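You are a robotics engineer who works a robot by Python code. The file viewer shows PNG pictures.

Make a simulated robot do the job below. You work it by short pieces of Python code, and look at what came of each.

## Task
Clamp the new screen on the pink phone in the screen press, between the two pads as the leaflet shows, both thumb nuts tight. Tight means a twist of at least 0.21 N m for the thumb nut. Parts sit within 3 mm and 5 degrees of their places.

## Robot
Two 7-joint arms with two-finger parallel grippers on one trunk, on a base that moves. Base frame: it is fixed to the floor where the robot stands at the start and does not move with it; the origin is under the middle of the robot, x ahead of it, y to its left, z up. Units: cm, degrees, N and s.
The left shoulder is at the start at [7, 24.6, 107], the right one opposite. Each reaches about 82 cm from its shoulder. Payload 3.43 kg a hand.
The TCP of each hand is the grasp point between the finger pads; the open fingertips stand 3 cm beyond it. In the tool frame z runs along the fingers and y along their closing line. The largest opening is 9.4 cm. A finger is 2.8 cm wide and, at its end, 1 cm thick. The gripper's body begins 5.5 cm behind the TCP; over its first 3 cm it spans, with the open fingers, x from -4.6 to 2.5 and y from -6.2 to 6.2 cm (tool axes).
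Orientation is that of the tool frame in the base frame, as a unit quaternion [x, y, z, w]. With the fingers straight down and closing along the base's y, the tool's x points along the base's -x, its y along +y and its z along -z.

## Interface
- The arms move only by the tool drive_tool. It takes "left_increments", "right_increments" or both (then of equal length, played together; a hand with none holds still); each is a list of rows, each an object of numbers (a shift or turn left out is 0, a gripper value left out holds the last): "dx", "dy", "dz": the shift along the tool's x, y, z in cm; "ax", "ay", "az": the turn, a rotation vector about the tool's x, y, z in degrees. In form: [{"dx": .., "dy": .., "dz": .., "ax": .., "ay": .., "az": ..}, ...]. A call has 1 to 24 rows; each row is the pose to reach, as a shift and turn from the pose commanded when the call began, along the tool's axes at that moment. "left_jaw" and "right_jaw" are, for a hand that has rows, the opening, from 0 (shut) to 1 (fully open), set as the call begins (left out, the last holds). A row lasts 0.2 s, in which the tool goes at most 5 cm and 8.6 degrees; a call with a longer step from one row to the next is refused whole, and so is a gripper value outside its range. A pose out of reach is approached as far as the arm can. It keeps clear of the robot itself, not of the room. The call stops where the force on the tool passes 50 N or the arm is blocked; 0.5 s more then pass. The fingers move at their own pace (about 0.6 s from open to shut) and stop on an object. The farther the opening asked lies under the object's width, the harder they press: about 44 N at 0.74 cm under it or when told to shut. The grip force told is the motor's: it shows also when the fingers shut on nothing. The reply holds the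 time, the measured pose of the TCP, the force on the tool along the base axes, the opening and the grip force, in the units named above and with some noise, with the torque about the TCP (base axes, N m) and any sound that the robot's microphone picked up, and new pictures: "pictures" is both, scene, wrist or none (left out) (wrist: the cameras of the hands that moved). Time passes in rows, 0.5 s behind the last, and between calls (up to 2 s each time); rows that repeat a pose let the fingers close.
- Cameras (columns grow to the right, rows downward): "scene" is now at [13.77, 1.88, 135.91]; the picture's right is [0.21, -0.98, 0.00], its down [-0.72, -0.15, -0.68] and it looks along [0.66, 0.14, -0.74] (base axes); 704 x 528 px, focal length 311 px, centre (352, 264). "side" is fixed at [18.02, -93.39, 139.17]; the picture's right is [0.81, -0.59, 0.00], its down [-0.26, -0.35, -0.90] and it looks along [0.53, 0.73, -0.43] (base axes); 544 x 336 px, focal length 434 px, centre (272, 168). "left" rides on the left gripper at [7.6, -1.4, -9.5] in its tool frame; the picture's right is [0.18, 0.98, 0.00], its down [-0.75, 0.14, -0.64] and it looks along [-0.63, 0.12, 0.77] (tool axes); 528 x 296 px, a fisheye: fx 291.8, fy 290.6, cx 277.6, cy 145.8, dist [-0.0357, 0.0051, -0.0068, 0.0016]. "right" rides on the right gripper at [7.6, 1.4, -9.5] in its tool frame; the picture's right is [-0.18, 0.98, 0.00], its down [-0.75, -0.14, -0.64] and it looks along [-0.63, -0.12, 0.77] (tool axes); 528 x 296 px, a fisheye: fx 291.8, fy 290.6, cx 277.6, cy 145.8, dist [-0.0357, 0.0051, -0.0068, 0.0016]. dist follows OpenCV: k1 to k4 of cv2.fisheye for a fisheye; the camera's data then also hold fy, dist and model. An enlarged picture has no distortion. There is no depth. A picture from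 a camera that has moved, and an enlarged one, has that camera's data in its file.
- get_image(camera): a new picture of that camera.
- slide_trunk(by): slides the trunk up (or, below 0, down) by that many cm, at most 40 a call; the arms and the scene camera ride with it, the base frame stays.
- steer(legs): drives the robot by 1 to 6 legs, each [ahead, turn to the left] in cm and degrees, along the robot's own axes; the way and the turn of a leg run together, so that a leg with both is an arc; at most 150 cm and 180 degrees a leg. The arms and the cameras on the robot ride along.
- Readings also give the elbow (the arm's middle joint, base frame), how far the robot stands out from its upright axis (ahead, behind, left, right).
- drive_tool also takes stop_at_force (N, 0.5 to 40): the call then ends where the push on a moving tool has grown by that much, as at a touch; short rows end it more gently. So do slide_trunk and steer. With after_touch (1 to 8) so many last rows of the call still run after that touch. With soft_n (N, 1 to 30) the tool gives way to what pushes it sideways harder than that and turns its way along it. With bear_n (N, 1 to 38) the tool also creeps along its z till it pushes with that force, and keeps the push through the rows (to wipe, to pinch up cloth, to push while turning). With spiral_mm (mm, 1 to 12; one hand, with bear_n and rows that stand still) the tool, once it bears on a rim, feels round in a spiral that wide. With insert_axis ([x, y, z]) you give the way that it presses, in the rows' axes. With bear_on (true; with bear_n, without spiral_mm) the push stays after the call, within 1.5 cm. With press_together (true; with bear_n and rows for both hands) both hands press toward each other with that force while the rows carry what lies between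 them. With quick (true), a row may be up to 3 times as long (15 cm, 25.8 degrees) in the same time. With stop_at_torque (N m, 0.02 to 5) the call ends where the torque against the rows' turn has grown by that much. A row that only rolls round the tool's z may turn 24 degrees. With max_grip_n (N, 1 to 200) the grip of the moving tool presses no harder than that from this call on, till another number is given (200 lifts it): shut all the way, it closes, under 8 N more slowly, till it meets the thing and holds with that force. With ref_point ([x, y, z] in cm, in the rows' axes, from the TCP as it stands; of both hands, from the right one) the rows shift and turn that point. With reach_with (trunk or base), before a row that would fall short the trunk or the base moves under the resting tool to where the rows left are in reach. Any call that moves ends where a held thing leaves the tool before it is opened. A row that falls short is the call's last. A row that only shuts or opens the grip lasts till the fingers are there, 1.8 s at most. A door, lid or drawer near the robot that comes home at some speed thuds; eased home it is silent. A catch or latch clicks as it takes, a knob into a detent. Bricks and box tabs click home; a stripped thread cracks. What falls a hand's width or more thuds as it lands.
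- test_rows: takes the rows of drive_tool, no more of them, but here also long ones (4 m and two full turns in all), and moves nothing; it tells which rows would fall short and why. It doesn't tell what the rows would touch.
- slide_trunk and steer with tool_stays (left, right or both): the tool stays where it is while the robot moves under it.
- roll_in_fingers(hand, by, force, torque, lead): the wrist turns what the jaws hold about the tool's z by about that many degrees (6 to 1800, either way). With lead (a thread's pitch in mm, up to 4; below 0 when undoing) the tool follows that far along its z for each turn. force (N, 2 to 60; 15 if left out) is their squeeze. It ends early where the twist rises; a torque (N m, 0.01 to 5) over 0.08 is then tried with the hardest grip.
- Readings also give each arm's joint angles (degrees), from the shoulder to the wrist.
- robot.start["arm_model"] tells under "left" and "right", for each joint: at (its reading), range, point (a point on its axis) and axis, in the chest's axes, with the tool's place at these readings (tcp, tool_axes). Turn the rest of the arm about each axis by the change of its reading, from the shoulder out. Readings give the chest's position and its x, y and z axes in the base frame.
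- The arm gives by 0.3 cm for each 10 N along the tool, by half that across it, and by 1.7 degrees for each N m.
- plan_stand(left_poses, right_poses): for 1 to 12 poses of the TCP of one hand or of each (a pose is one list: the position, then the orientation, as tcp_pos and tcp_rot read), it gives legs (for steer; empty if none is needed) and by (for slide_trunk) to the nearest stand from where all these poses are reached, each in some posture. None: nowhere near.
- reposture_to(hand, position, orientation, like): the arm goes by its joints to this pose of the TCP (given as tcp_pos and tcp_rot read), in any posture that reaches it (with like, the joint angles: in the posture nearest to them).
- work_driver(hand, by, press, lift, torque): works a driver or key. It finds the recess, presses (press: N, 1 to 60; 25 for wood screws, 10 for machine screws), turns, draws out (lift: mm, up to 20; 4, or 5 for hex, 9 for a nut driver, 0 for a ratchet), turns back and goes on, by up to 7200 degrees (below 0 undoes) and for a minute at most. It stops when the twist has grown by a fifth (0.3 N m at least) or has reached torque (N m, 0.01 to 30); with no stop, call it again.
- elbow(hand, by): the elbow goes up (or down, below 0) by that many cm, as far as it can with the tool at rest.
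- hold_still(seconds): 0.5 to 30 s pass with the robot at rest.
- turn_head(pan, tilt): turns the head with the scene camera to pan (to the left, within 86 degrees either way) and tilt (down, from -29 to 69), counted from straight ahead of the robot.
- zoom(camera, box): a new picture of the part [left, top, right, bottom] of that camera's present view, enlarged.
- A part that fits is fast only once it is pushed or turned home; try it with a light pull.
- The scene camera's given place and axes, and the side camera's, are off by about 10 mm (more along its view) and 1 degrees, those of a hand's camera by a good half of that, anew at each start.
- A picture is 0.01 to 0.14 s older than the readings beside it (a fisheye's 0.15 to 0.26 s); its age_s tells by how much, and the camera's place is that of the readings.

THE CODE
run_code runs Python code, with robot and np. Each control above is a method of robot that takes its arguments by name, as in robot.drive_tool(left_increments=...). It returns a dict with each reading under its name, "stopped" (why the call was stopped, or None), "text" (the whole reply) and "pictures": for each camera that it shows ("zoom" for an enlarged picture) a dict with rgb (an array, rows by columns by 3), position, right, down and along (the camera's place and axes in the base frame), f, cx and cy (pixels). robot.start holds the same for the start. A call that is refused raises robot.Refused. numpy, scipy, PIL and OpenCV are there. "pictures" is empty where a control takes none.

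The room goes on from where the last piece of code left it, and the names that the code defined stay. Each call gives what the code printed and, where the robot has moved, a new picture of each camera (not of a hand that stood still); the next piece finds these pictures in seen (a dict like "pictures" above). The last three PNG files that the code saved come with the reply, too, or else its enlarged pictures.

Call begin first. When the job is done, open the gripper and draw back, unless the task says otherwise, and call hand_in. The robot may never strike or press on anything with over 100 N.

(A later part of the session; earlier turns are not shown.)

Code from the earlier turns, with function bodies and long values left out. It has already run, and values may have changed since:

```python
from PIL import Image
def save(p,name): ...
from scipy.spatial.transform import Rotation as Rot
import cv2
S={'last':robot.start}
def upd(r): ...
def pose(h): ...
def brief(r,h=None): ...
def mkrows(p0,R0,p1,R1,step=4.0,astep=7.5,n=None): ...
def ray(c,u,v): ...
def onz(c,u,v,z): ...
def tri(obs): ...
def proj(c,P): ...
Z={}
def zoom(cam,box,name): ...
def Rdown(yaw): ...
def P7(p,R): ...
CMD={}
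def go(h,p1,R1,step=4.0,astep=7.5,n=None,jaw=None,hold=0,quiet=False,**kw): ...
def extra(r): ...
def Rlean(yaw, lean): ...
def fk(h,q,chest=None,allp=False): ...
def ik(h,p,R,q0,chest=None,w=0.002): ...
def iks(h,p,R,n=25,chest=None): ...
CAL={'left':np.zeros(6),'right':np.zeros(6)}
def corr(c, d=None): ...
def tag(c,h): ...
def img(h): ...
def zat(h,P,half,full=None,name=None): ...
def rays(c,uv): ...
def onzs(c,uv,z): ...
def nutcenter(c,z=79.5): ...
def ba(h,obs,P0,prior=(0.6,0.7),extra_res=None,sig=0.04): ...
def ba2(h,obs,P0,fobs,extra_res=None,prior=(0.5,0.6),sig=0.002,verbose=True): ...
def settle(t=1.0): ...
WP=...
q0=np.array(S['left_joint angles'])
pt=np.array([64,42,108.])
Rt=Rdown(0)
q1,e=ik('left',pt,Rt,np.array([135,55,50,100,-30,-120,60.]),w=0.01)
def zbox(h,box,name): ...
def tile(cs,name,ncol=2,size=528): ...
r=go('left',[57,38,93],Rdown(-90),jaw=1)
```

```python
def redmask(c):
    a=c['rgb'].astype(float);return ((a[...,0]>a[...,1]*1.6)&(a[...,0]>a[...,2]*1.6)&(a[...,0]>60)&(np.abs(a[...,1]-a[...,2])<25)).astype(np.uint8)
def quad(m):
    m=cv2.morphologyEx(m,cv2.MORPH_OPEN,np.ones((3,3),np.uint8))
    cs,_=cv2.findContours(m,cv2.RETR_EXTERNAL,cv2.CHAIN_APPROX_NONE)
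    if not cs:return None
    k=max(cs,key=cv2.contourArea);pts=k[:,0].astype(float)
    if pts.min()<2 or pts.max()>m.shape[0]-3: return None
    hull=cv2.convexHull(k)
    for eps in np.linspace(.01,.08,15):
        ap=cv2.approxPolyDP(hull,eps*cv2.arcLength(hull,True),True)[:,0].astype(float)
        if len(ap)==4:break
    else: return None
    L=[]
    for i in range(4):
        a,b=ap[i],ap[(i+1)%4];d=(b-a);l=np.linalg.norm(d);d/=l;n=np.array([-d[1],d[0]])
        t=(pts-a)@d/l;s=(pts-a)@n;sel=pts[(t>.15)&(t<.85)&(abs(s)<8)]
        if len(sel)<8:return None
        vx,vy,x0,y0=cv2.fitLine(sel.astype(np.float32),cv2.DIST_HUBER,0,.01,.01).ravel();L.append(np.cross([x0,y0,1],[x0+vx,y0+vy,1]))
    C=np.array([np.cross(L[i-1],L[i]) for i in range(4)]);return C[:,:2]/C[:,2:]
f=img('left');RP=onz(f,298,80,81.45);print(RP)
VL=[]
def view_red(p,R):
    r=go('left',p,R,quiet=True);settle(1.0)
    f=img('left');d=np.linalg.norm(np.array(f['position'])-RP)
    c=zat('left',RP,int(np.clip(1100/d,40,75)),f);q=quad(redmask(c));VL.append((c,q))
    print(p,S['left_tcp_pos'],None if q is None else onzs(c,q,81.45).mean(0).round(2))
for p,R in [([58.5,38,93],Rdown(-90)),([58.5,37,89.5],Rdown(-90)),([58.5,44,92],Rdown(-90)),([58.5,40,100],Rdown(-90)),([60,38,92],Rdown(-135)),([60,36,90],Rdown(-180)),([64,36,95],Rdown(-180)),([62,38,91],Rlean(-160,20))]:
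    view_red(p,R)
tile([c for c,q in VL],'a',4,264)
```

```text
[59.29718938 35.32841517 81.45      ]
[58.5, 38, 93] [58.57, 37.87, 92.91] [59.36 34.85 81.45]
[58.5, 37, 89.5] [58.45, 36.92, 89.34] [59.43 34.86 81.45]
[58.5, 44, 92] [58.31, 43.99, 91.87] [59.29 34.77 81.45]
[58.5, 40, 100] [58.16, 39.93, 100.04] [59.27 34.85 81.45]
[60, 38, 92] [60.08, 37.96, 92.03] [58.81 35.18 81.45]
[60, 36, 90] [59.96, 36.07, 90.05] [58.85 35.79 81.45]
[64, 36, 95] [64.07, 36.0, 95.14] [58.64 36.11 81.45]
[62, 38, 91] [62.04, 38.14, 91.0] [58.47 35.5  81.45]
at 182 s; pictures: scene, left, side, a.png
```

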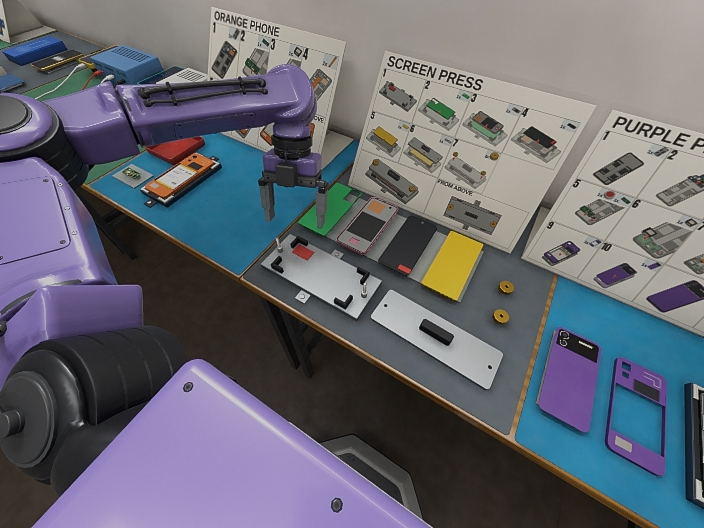

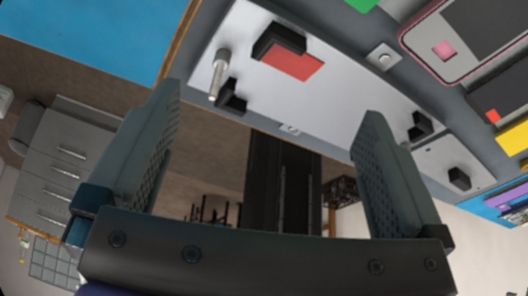

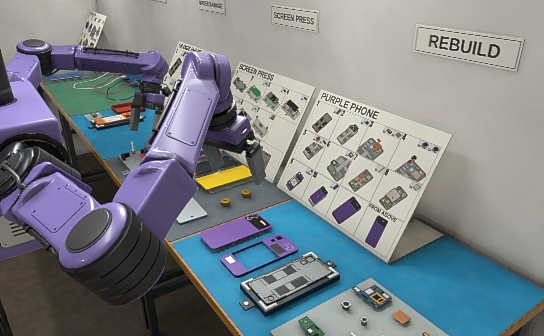

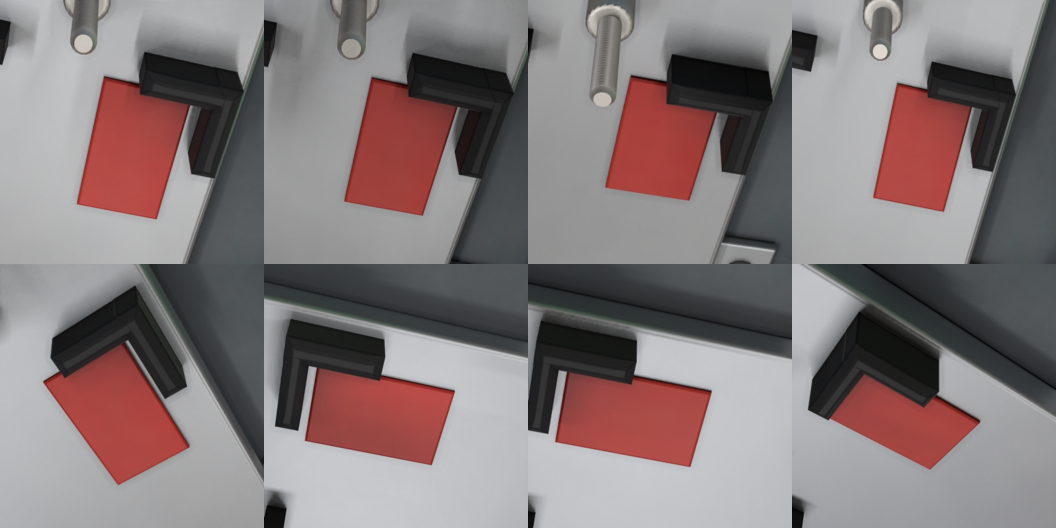

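```python
r=go('left',[59,36,93],Rdown(-110),quiet=True)
for p,R in [([57,36,92],Rdown(-45)),([56,35,91],Rdown(0)),([54,35,96],Rdown(0)),([57,32,91],Rdown(45))]:
    view_red(p,R)
def redcorners(c):
    m=cv2.morphologyEx(redmask(c),cv2.MORPH_OPEN,np.ones((3,3),np.uint8))
    cs,_=cv2.findContours(m,cv2.RETR_EXTERNAL,cv2.CHAIN_APPROX_NONE);k=max(cs,key=cv2.contourArea)[:,0].astype(float)
    P=onzs(c,k,81.45)[:,:2];c0=P[np.argmin(P.sum(1))];d=P-c0
    def L(sel):
        vx,vy,x0,y0=cv2.fitLine(P[sel].astype(np.float32),cv2.DIST_HUBER,0,.001,.001).ravel();return np.cross([x0,y0,1],[x0+vx,y0+vy,1])
    lx=L((abs(d[:,0])<.3)&(d[:,1]>.3)&(d[:,1]<2.2));ly=L((abs(d[:,1])<.3)&(d[:,0]>.3)&(d[:,0]<1.6))
    X=np.cross(lx,ly);X=X[:2]/X[2]
    return proj(c,[*X,81.45]),X,np.degrees(np.arctan(lx[1]/lx[0])),np.degrees(np.arctan(-ly[0]/ly[1]))
obsL=[]
for c,q in VL:
    uv,X,a1,a2=redcorners(c);print(X.round(2),round(a1,1),round(a2,1));obsL.append(('C',c,uv))
fobsL=[(Z['lfL'],(318,194),(1,-4.69)),(Z['lfL'],(326,447),(-1,-4.69)),(Z['lfR'],(229,150),(1,4.69)),(Z['lfR'],(119,385),(-1,4.69))]
CAL['left'],pts=ba2('left',obsL,dict(C=np.array([58,33.5,81.45])),fobsL,extra_res=lambda P,d:[(P['C'][2]-81.45)/.07])
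tile([c for c,q in VL[8:]],'a',4,264)
```

```text
[57, 36, 92] [57.04, 36.09, 91.96] [59.99 34.87 81.45]
[56, 35, 91] [56.02, 35.05, 90.9] [60.39 35.43 81.45]
[54, 35, 96] [53.9, 35.01, 96.03] [60.37 35.3  81.45]
[57, 32, 91] [57.04, 32.08, 91.03] [60.32 36.11 81.45]
[57.99 32.87] -2.2 -2.0
[58.05 32.87] -2.3 -1.9
[57.92 32.88] -2.2 -1.7
[57.9  32.86] -2.2 -2.1
[57.42 33.19] -2.2 -2.0
[57.51 33.75] -2.0 -2.3
[57.33 34.06] -2.0 -2.3
[57.2  33.52] -2.3 -2.3
[58.61 32.81] -1.9 -2.4
[59.   33.38] -2.1 -2.2
[58.97 33.26] -2.1 -2.2
[58.92 34.05] -2.2 -2.1
cal [ 5.150e-01 -1.930e-01  3.810e-01 -8.780e-01  1.410e-01 -8.300e-01
  1.343e+00  1.000e-03] sd [0.076 0.066 0.062 0.178 0.211 0.216 0.025 0.027]
res [0.04 0.04 0.13 0.09 0.08 0.08 0.13 0.11 0.1  0.02 0.05 0.01] rms 0.083 fing [0.   0.02 0.02 0.04]
C [58.24 33.65 81.41] [0.02 0.02 0.06]
at 195 s; pictures: scene, left, side, a.png
```

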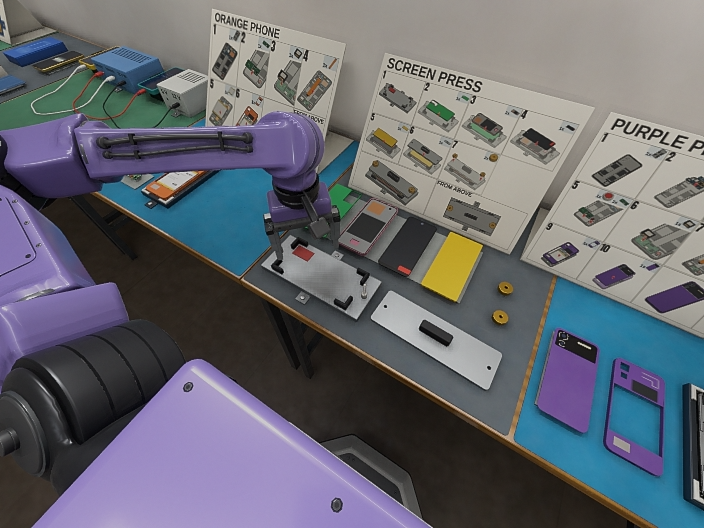

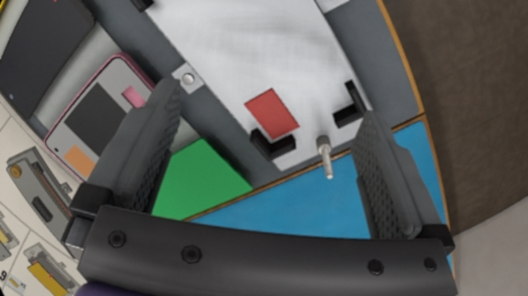

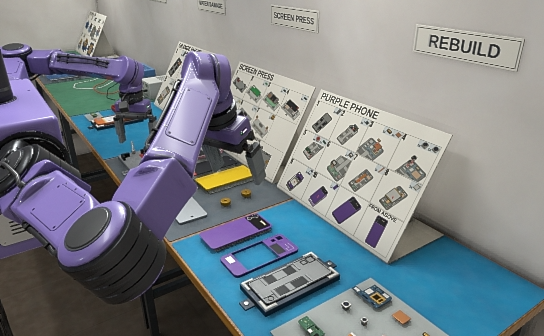

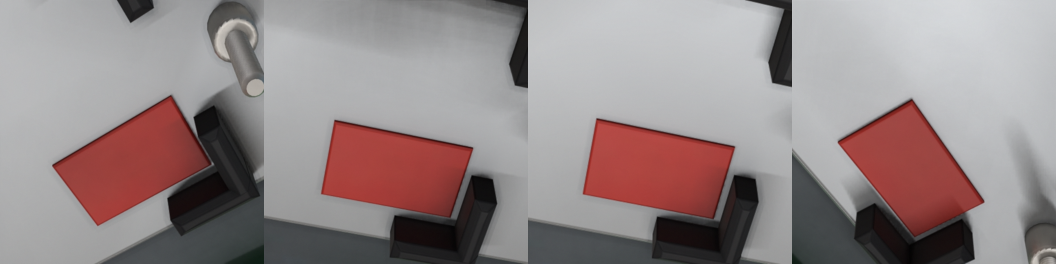

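```python
from PIL import ImageDraw
def projs(c,P):
    d=P-np.array(c['position']);x=d@np.array(c['right']);y=d@np.array(c['down']);z=d@np.array(c['along'])
    if 'dist' in c:
        a=x/z;b=y/z;r=np.sqrt(a*a+b*b)+1e-12;th=np.arctan(r);k=c['dist'];td=th*(1+k[0]*th**2+k[1]*th**4+k[2]*th**6+k[3]*th**8)
        return np.stack([c['cx']+c['f']*a*td/r,c['cy']+c['fy']*b*td/r],-1)
    return np.stack([c['cx']+c['f']*x/z,c['cy']+c.get('fy',c['f'])*y/z],-1)
def ortho(c,z,ctr,hx,hy,ppc=60,ang=0,grid=1,gain=1.0,gamma=1.0):
    # picture: up = local +x, left = local +y
    c=corr(c);H=int(2*hx*ppc);W=int(2*hy*ppc)
    X=hx-(np.arange(H)+.5)/ppc;Y=hy-(np.arange(W)+.5)/ppc;XX,YY=np.meshgrid(X,Y,indexing='ij');ca,sa=np.cos(np.radians(ang)),np.sin(np.radians(ang))
    P=np.stack([ctr[0]+ca*XX-sa*YY,ctr[1]+sa*XX+ca*YY,np.full_like(XX,z)],-1);uv=projs(c,P).astype(np.float32)
    im=cv2.remap(c['rgb'],uv[...,0],uv[...,1],cv2.INTER_CUBIC)
    im=np.clip(255*(im/255.*gain)**gamma,0,255).astype(np.uint8)
    if grid:
        I=Image.fromarray(im);D=ImageDraw.Draw(I,'RGBA')
        for g in np.arange(-np.floor(hx/grid),np.floor(hx/grid)+1)*grid:
            v=(hx-g)*ppc;D.line([0,v,W,v],fill=(0,255,255,70));D.text((2,v),'%g'%g,fill=(255,255,0,255))
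        for g in np.arange(-np.floor(hy/grid),np.floor(hy/grid)+1)*grid:
            u=(hy-g)*ppc;D.line([u,0,u,H],fill=(0,255,255,70));D.text((u+2,2),'%g'%g,fill=(255,255,0,255))
        im=np.array(I)
    return im
def sv(im,name): Image.fromarray(im).save(name+'.png')
r=go('left',[57,34,93],Rdown(-45),quiet=True)
r=go('left',[56.8,36,91],Rdown(-92),quiet=True);settle()
f=img('left');pL=zat('left',[57,37.5,82],90,f,'pL')
r=go('left',[56.3,21,91],Rdown(-92),quiet=True);settle()
f=img('left');pR=zat('left',[56.3,22,82],90,f,'pR')
```

```text
at 204 s; pictures: scene, left, side, pL.png, pR.png
```

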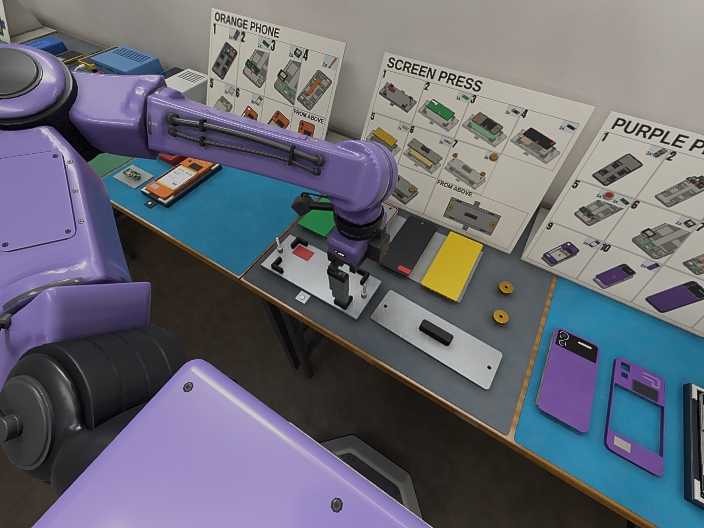

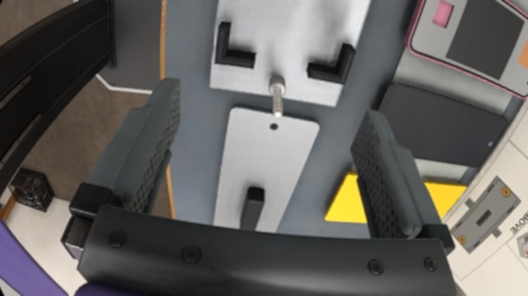

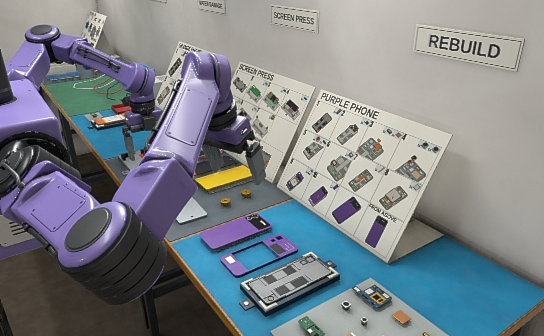

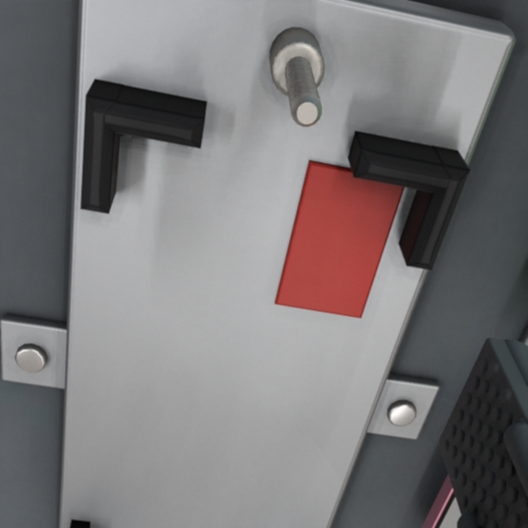

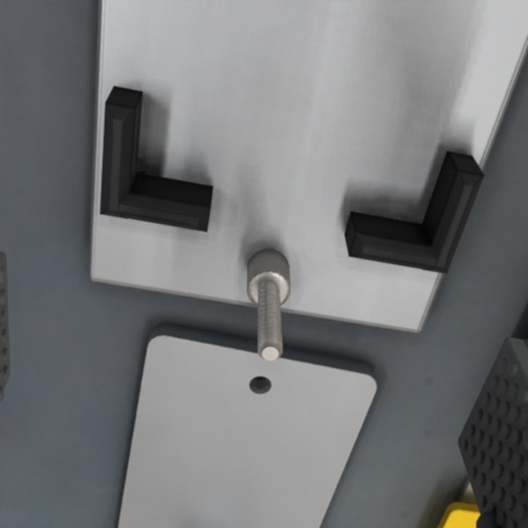

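```python
PC=np.array([57.0,29.8]);PA=-2.1
def loc2w(l,ctr=None,ang=None):
    ctr=PC if ctr is None else ctr;a=np.radians(PA if ang is None else ang)
    return np.array([ctr[0]+np.cos(a)*l[0]-np.sin(a)*l[1],ctr[1]+np.sin(a)*l[0]+np.cos(a)*l[1]])
def w2loc(w,ctr=None,ang=None):
    ctr=PC if ctr is None else ctr;a=-np.radians(PA if ang is None else ang);d=np.array(w[:2])-ctr
    return np.array([np.cos(a)*d[0]-np.sin(a)*d[1],np.sin(a)*d[0]+np.cos(a)*d[1]])
a=ortho(pL,81.4,loc2w([0,7]),6,7,80,PA,gamma=.6);b=ortho(pR,81.4,loc2w([0,-8]),6,7,80,PA,gamma=.6)
sv(a,'a');sv(b,'b')
```

```text
at 204 s; pictures: a.png, b.png
```

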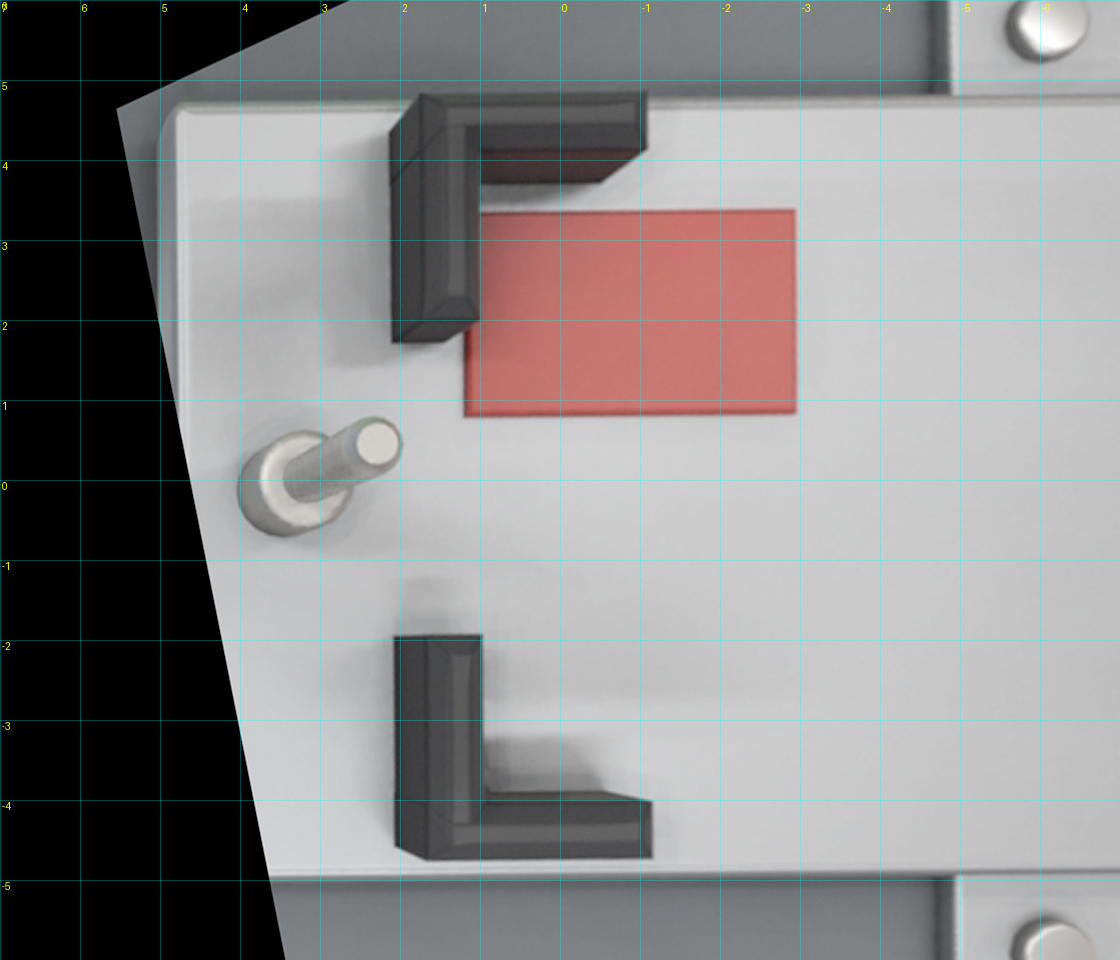

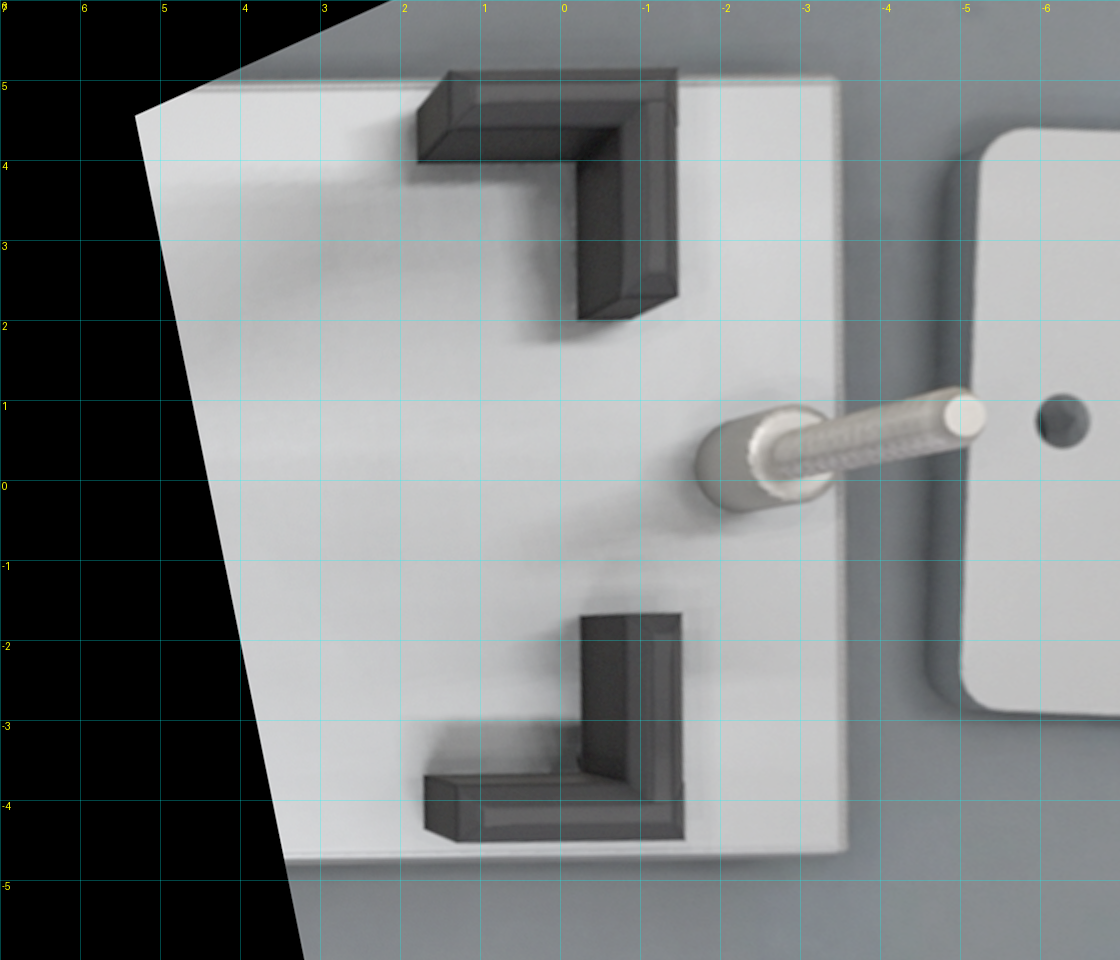

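```python
PC=loc2w([0.03,0.125]);PA=-1.45;print(PC)
r=go('left',[62,28,94],Rdown(-120),quiet=True)
V={}
for n,y in [('green',39),('phone',28.5),('screen',18),('yellow',7.5)]:
    r=go('left',[79.5,y,93],Rdown(-181.5),quiet=True);settle()
    f=img('left');V[n]=zat('left',[75,y,81.5],105,f)
tile([V[n] for n in V],'a',2)
```

```text
[57.03456032 29.92381674]
at 215 s; pictures: scene, left, side, a.png
```

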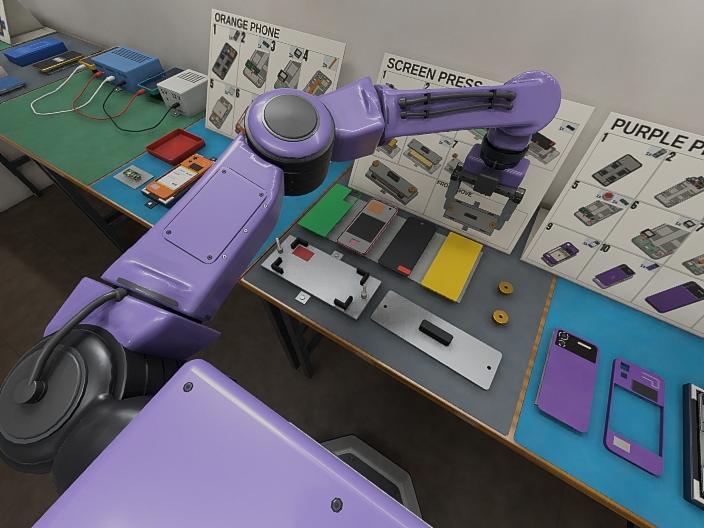

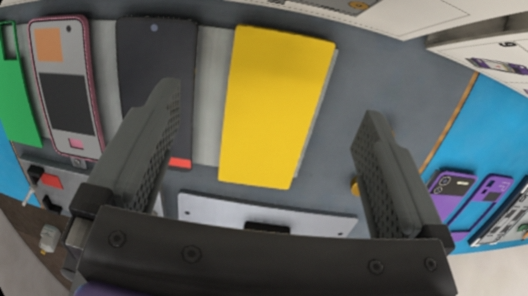

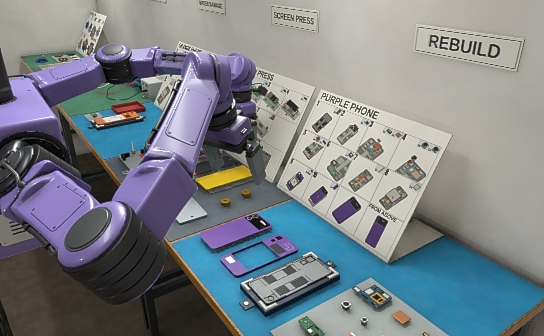

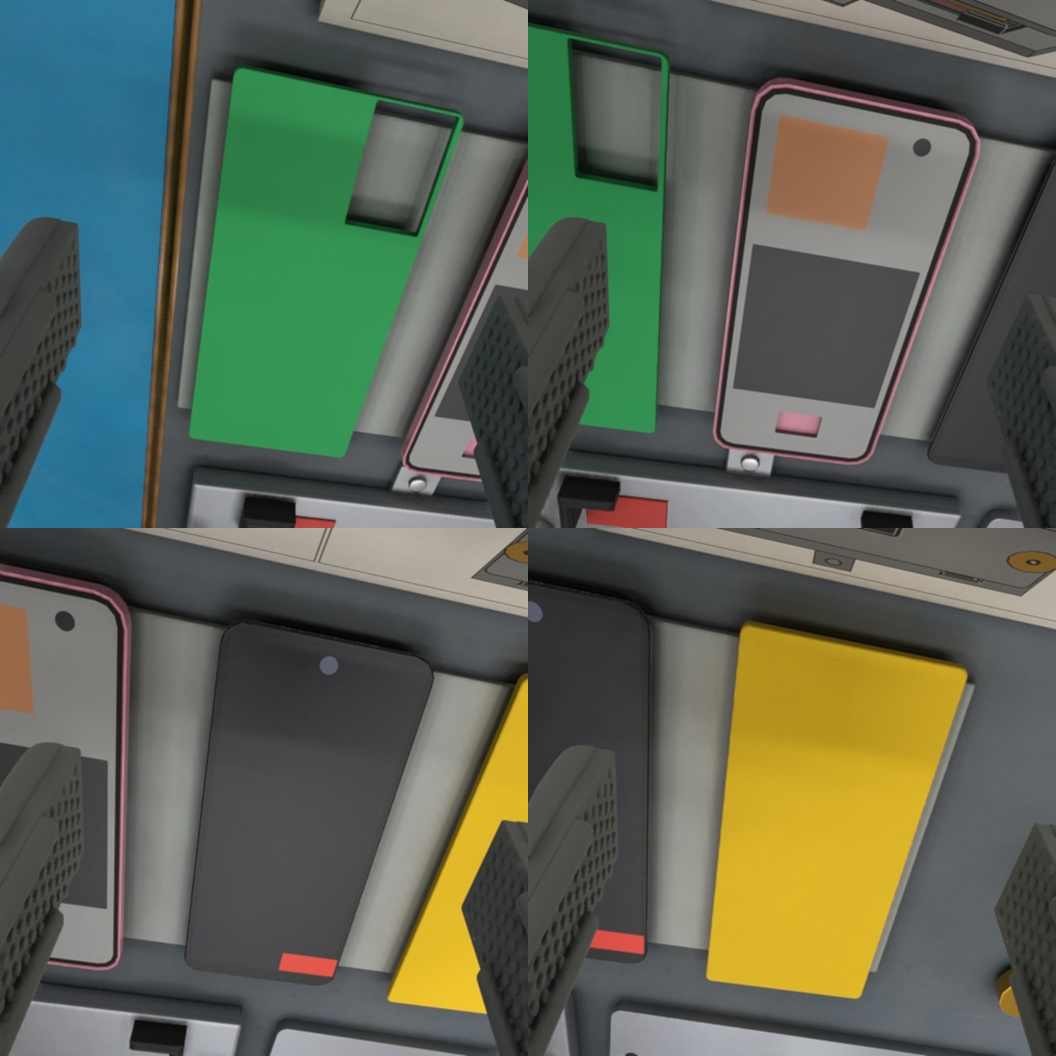

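```python
g,ph,s_,ye=[corr(V[n]) for n in ['green','phone','screen','yellow']]
for n,o in [('green cut TL',[(g,377,99),(ph,568-528,39)]),('green cut BR',[(g,418,236),(ph,658-528,191)]),('green cut BL',[(g,345,223),(ph,576-528,177)]),('phone dot',[(ph,922-528,147),(s_,65,621-528)]),('screen dot',[(s_,329,665-528),(ye,533-528,612-528)]),('tab BR',[(s_,334,977-528),(ye,644-528,954-528)]),('yellow BL',[(s_,387,1001-528),(ye,706-528,981-528)])]:
    print(n,*[np.round(x,2) for x in tri(o)])
r=go('left',[70,25,98],Rdown(-150),quiet=True)
r=go('right',[64,-16,98],Rlean(60,35),quiet=True)
r=go('right',[63.5,-12,87.5],Rlean(60,42),step=2,stop_at_force=5);settle()
f=img('right');save(f,'a.png');zat('right',[68,8,81],40,f,'b');zat('right',[67,22,81],30,f,'c')
```

```text
green cut TL [82.12 36.69 80.97] [0.06 0.06]
green cut BR [77.7  33.97 81.06] [0.05 0.05]
green cut BL [77.75 36.77 81.03] [0.06 0.06]
phone dot [80.93 25.33 81.69] [0.02 0.02]
screen dot [80.6  16.95 80.89] [0.11 0.11]
tab BR [66.01 13.73 81.14] [0.08 0.08]
yellow BL [64.88 10.79 81.35] [0.11 0.11]
right pos [63.23, -11.96, 87.44] rot [-0.469, 0.807, 0.178, 0.311] F [-0.4, -0.4, 0.4] T [-0.03, 0.0, 0.01] w 9.41 g 0.1
stopped: None clock 223.8
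at 225 s; pictures: scene, right, left, side, a.png, b.png, c.png
```

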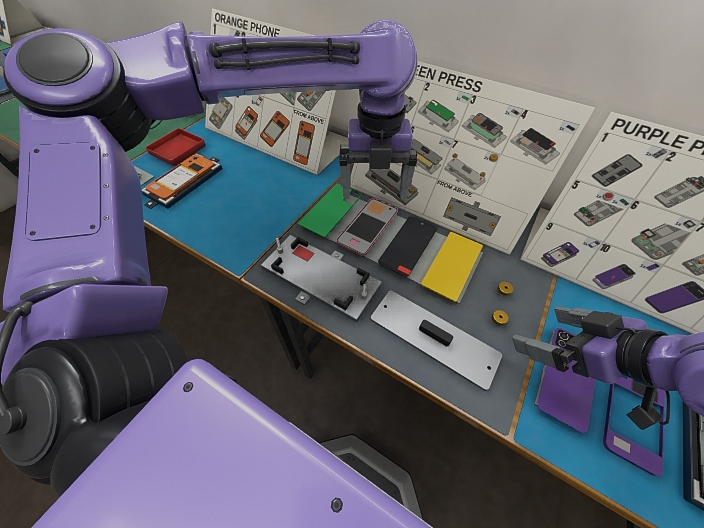

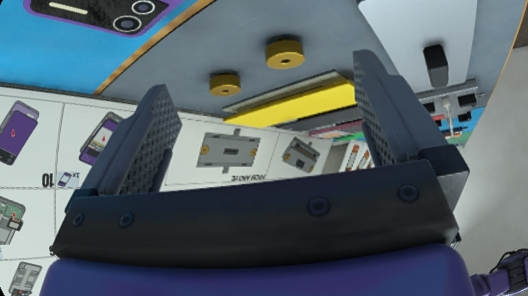

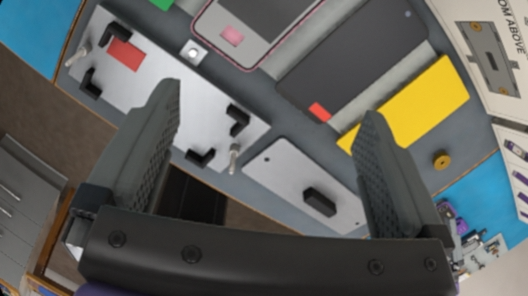

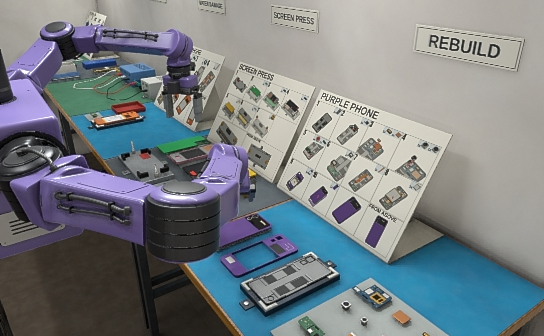

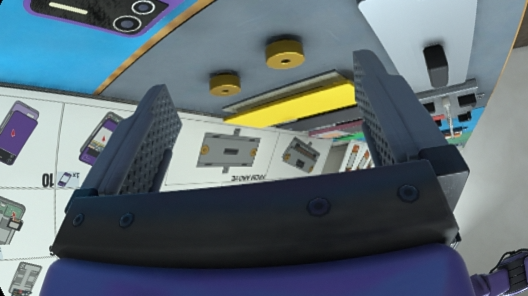

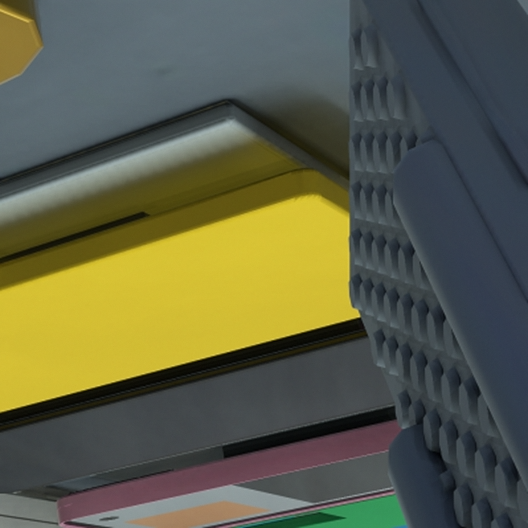

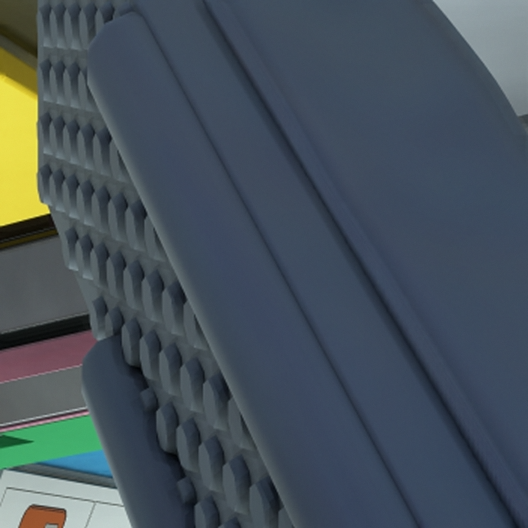

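```python
r=go('right',[63.5,-11,87.5],Rlean(78,42),step=2,stop_at_force=5);settle()
f=img('right');R1=zat('right',[67,14,81],32,f);sv(R1['rgb'][::-1,::-1],'c')
r=go('right',[62,-20,98],Rlean(60,30),quiet=True)
H=dict(green=81.15,phone=81.7,screen=81.05,yellow=81.2);C0=dict(green=[74,37.7],phone=[74,27.6],screen=[73.5,17.2],yellow=[73.3,7])
O={n:ortho(V[n],H[n],C0[n],9.5,4.75,56,-1.5) for n in V}
sv(np.hstack([O['green'],O['phone']]),'a');sv(np.hstack([O['screen'],O['yellow']]),'b')
```

```text
right pos [63.43, -10.92, 87.42] rot [-0.587, 0.726, 0.223, 0.28] F [-0.4, -0.1, -0.3] T [-0.03, 0.0, 0.0] w 9.41 g 0.1
stopped: None clock 226.1
at 228 s; pictures: scene, right, side, c.png, a.png, b.png
```

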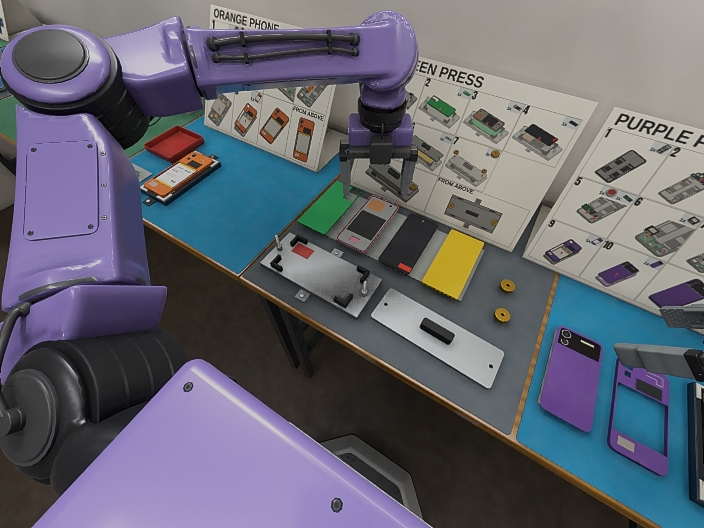

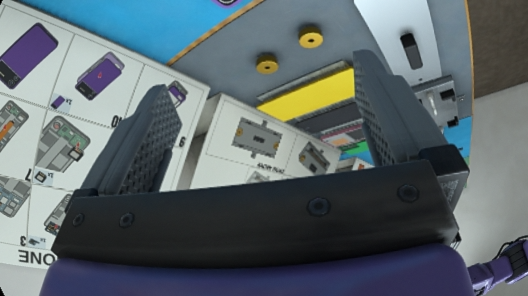

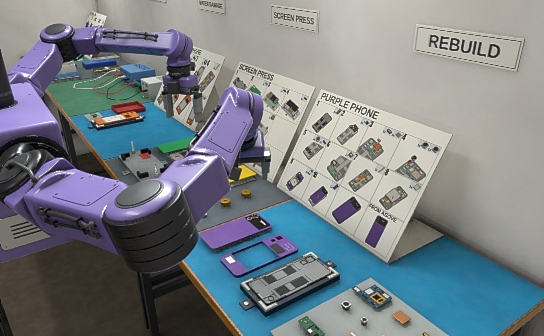

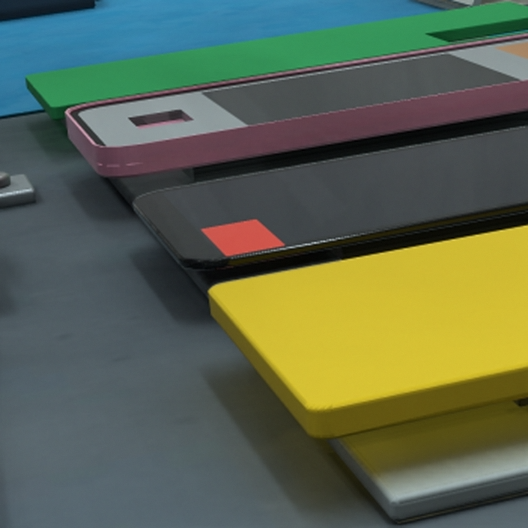

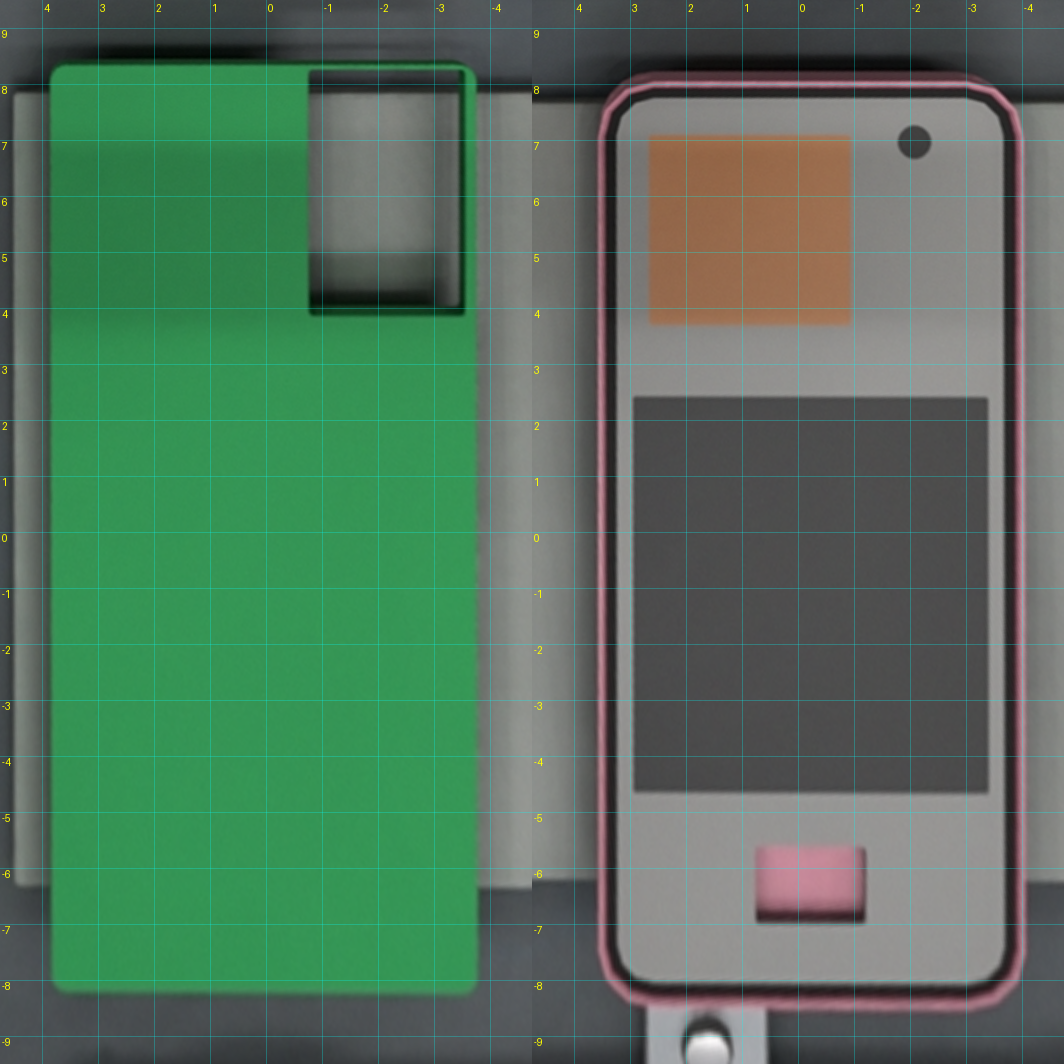

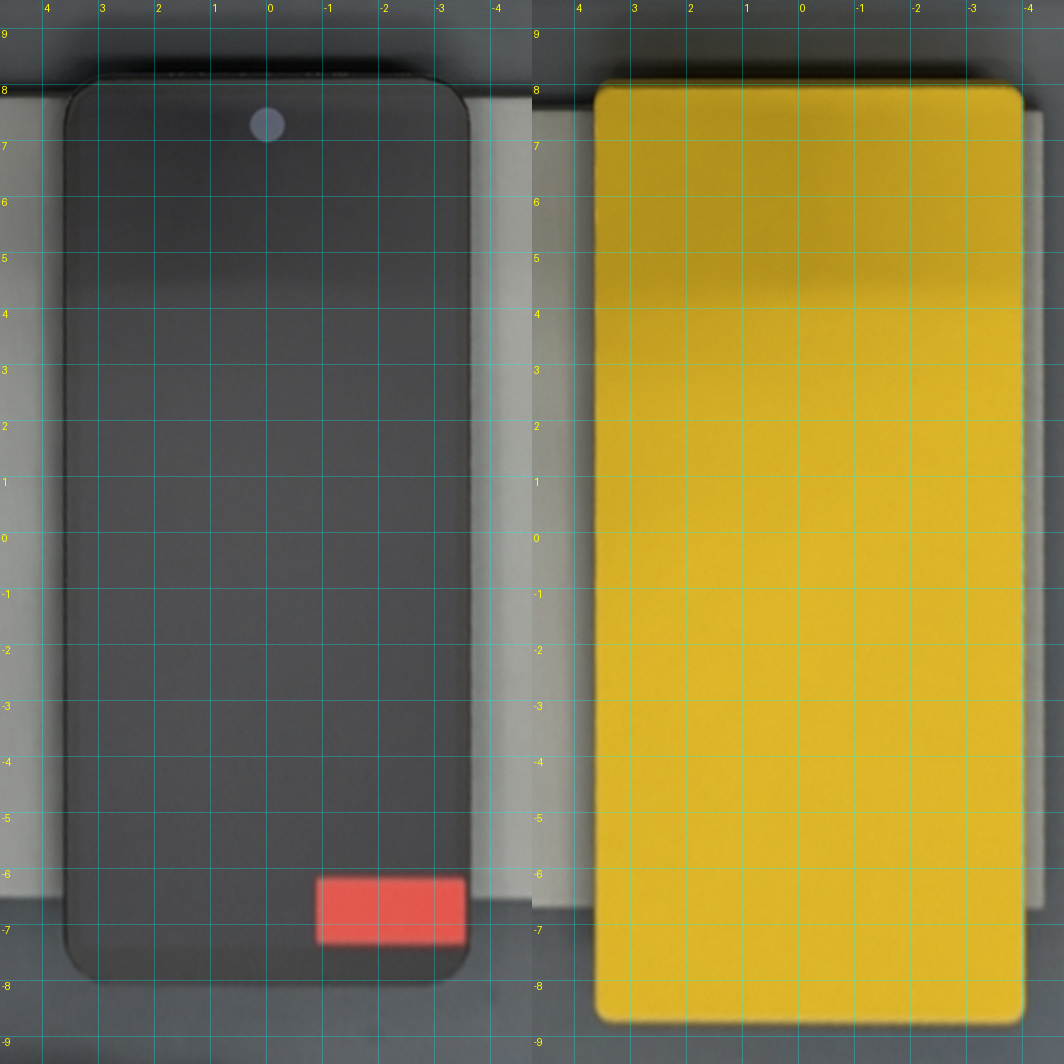

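```python
c=corr(R1)
def flip(u,v): return 527-u,527-v
def thick(c,top,bot,z):
    P=onz(c,*top,z);o,d=ray(c,*bot);t=np.linalg.norm((P-o)[:2])/np.linalg.norm(d[:2]);return P.round(2),round(z-(o+d*t)[2],2)
print('yellow',thick(c,flip(320,409),flip(320,438),81.4),thick(c,flip(450,385),flip(450,414),81.4))
print('screen',thick(c,flip(232,256),flip(232,266),81.2))
print('phone',thick(c,flip(120,147),flip(120,176),81.8))
print('green',thick(c,flip(54,105),flip(54,118),81.3))
r=go('left',[74,37.7,88],Rdown(-181.5),jaw=0,max_grip_n=200,quiet=True)
r=go('left',[74,37.7,85.3],Rdown(-181.5),step=1,quiet=True)
r=go('left',[74,37.7,83.8],Rdown(-181.5),step=0.08,stop_at_force=1.5)
r=settle();brief(r,'left');print(r['left_mean force'])
r=go('left',[74,37.7,88],Rdown(-181.5),step=1,quiet=True)
```

```text
yellow (array([65.08,  3.26, 81.4 ]), np.float64(0.4)) (array([66.89,  3.1 , 81.4 ]), np.float64(0.41))
screen (array([66.27, 13.49, 81.2 ]), np.float64(0.19))
phone (array([66.04, 23.47, 81.8 ]), np.float64(0.68))
green (array([66.12, 34.87, 81.3 ]), np.float64(0.37))
left pos [74.06, 37.68, 84.55] rot [1.0, -0.012, 0.001, 0.0] F [0.1, 0.4, 0.1] T [-0.02, -0.01, -0.02] w 0.01 g 30.5
stopped: stopped in row 14 (left hand): the force on the tool changed by as much as was asked; the commanded pose now lies on the row's line, as far along as the tool got clock 234.3
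  >> stopped in row 14 (left hand): the force on the tool changed by as much as was asked; the commanded pose now lies on the row's line, as far along as the tool got
left pos [73.94, 37.74, 84.48] rot [1.0, -0.012, 0.001, 0.0] F [-0.5, 1.1, -0.7] T [0.01, 0.04, -0.01] w 0.01 g 30.2
stopped: None clock 235.3
[0.01, -0.18, 0.3]
at 237 s; pictures: scene, left, side
```

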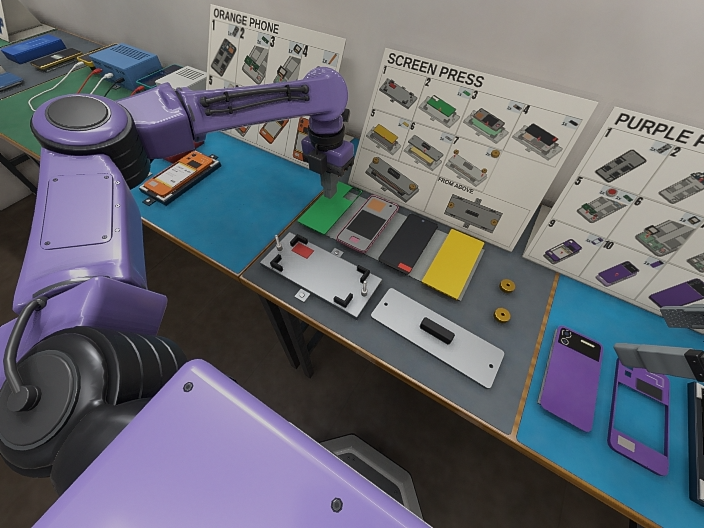

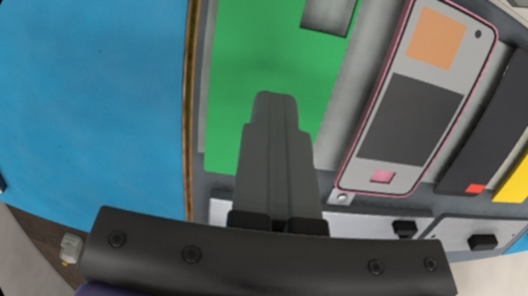

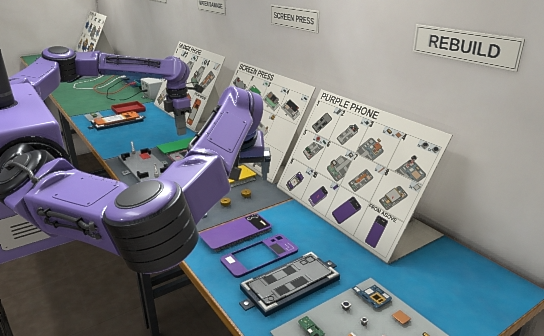

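```python
H=dict(green=81.48,phone=81.85,screen=81.3,yellow=81.5)
def edgeprof(im,axis,sel,ppc,h):
    a=im.astype(float);p=a[:,sel].mean(1) if axis==0 else a[sel].mean(0)
    g=np.linalg.norm(np.diff(p,axis=0),axis=1);return g
def ctr_from(n,xs,ys,z0):
    # centre read in the rectified picture at z0 -> true height
    c=corr(V[n]);w=loc2w([np.mean(xs),np.mean(ys)],np.array(C0[n]),-1.5);o=c['position'];k=(o[2]-H[n])/(o[2]-z0)
    print(n,'size',round(np.ptp(xs)*k,2),round(np.ptp(ys)*k,2),'k',round(k,3));return o[:2]+(w-o[:2])*k
CT=dict(green=ctr_from('green',[8.36,-8.25],[3.85,-3.76],81.15),phone=ctr_from('phone',[8.06,-8.52],[3.58,-4.03],81.7),screen=ctr_from('screen',[8.14,-8.05],[3.63,-3.65],81.05),yellow=ctr_from('yellow',[7.97,-8.77],[3.64,-4.03],81.2))
print(CT)
Rp=Rdown(-181.5)
r=go('left',[*CT['green'],88],Rp,jaw=0.96,hold=4)
r=go('left',[*CT['green'],85.2],Rp,step=1);settle()
def toolview(c,zt,hx=7,hy=6,ppc=70,**k):
    # rectified in the tool frame (up = tool +x), at zt cm along the fingers; tool must be vertical
    c=corr(c);Rt=c['R'];H_=int(2*hx*ppc);W=int(2*hy*ppc)
    o=dict(c);o.pop('hand');F=Rot.from_euler('x',180,degrees=True)
    o['position']=F.apply(Rt.inv().apply(c['position']-c['p']))
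    for kk in('right','down','along'):o[kk]=F.apply(Rt.inv().apply(c[kk]))
    return ortho(o,-zt,[0,0],hx,hy,ppc,0,**k)
def zc(h,half=115,u=275,v=115):
    c=robot.zoom(camera=h,box=[u-half,v-half,u+half,v+half])['pictures']['zoom'];return tag(c,h)
c=zc('left');sv(toolview(c,S['left_tcp_pos'][2]-H['green']),'a')
```

```text
green size 16.35 7.49 k 0.984
phone size 16.46 7.55 k 0.993
screen size 16.0 7.19 k 0.988
yellow size 16.5 7.56 k 0.986
{'green': array([74.269382  , 37.78916727]), 'phone': array([73.86489453, 27.40090915]), 'screen': array([73.71336318, 17.21613307]), 'yellow': array([73.10454615,  6.84473307])}
left pos [74.31, 37.77, 88.07] rot [1.0, -0.012, 0.001, 0.0] F [0.4, 0.1, 0.2] T [0.02, 0.01, 0.03] w 9.07 g 0.1
stopped: None clock 237.7
left pos [74.36, 37.78, 85.19] rot [1.0, -0.012, 0.001, 0.0] F [-0.3, 0.4, 0.1] T [0.0, -0.01, 0.0] w 9.07 g 0.0
stopped: None clock 238.9
at 240 s; pictures: scene, left, side, a.png
```

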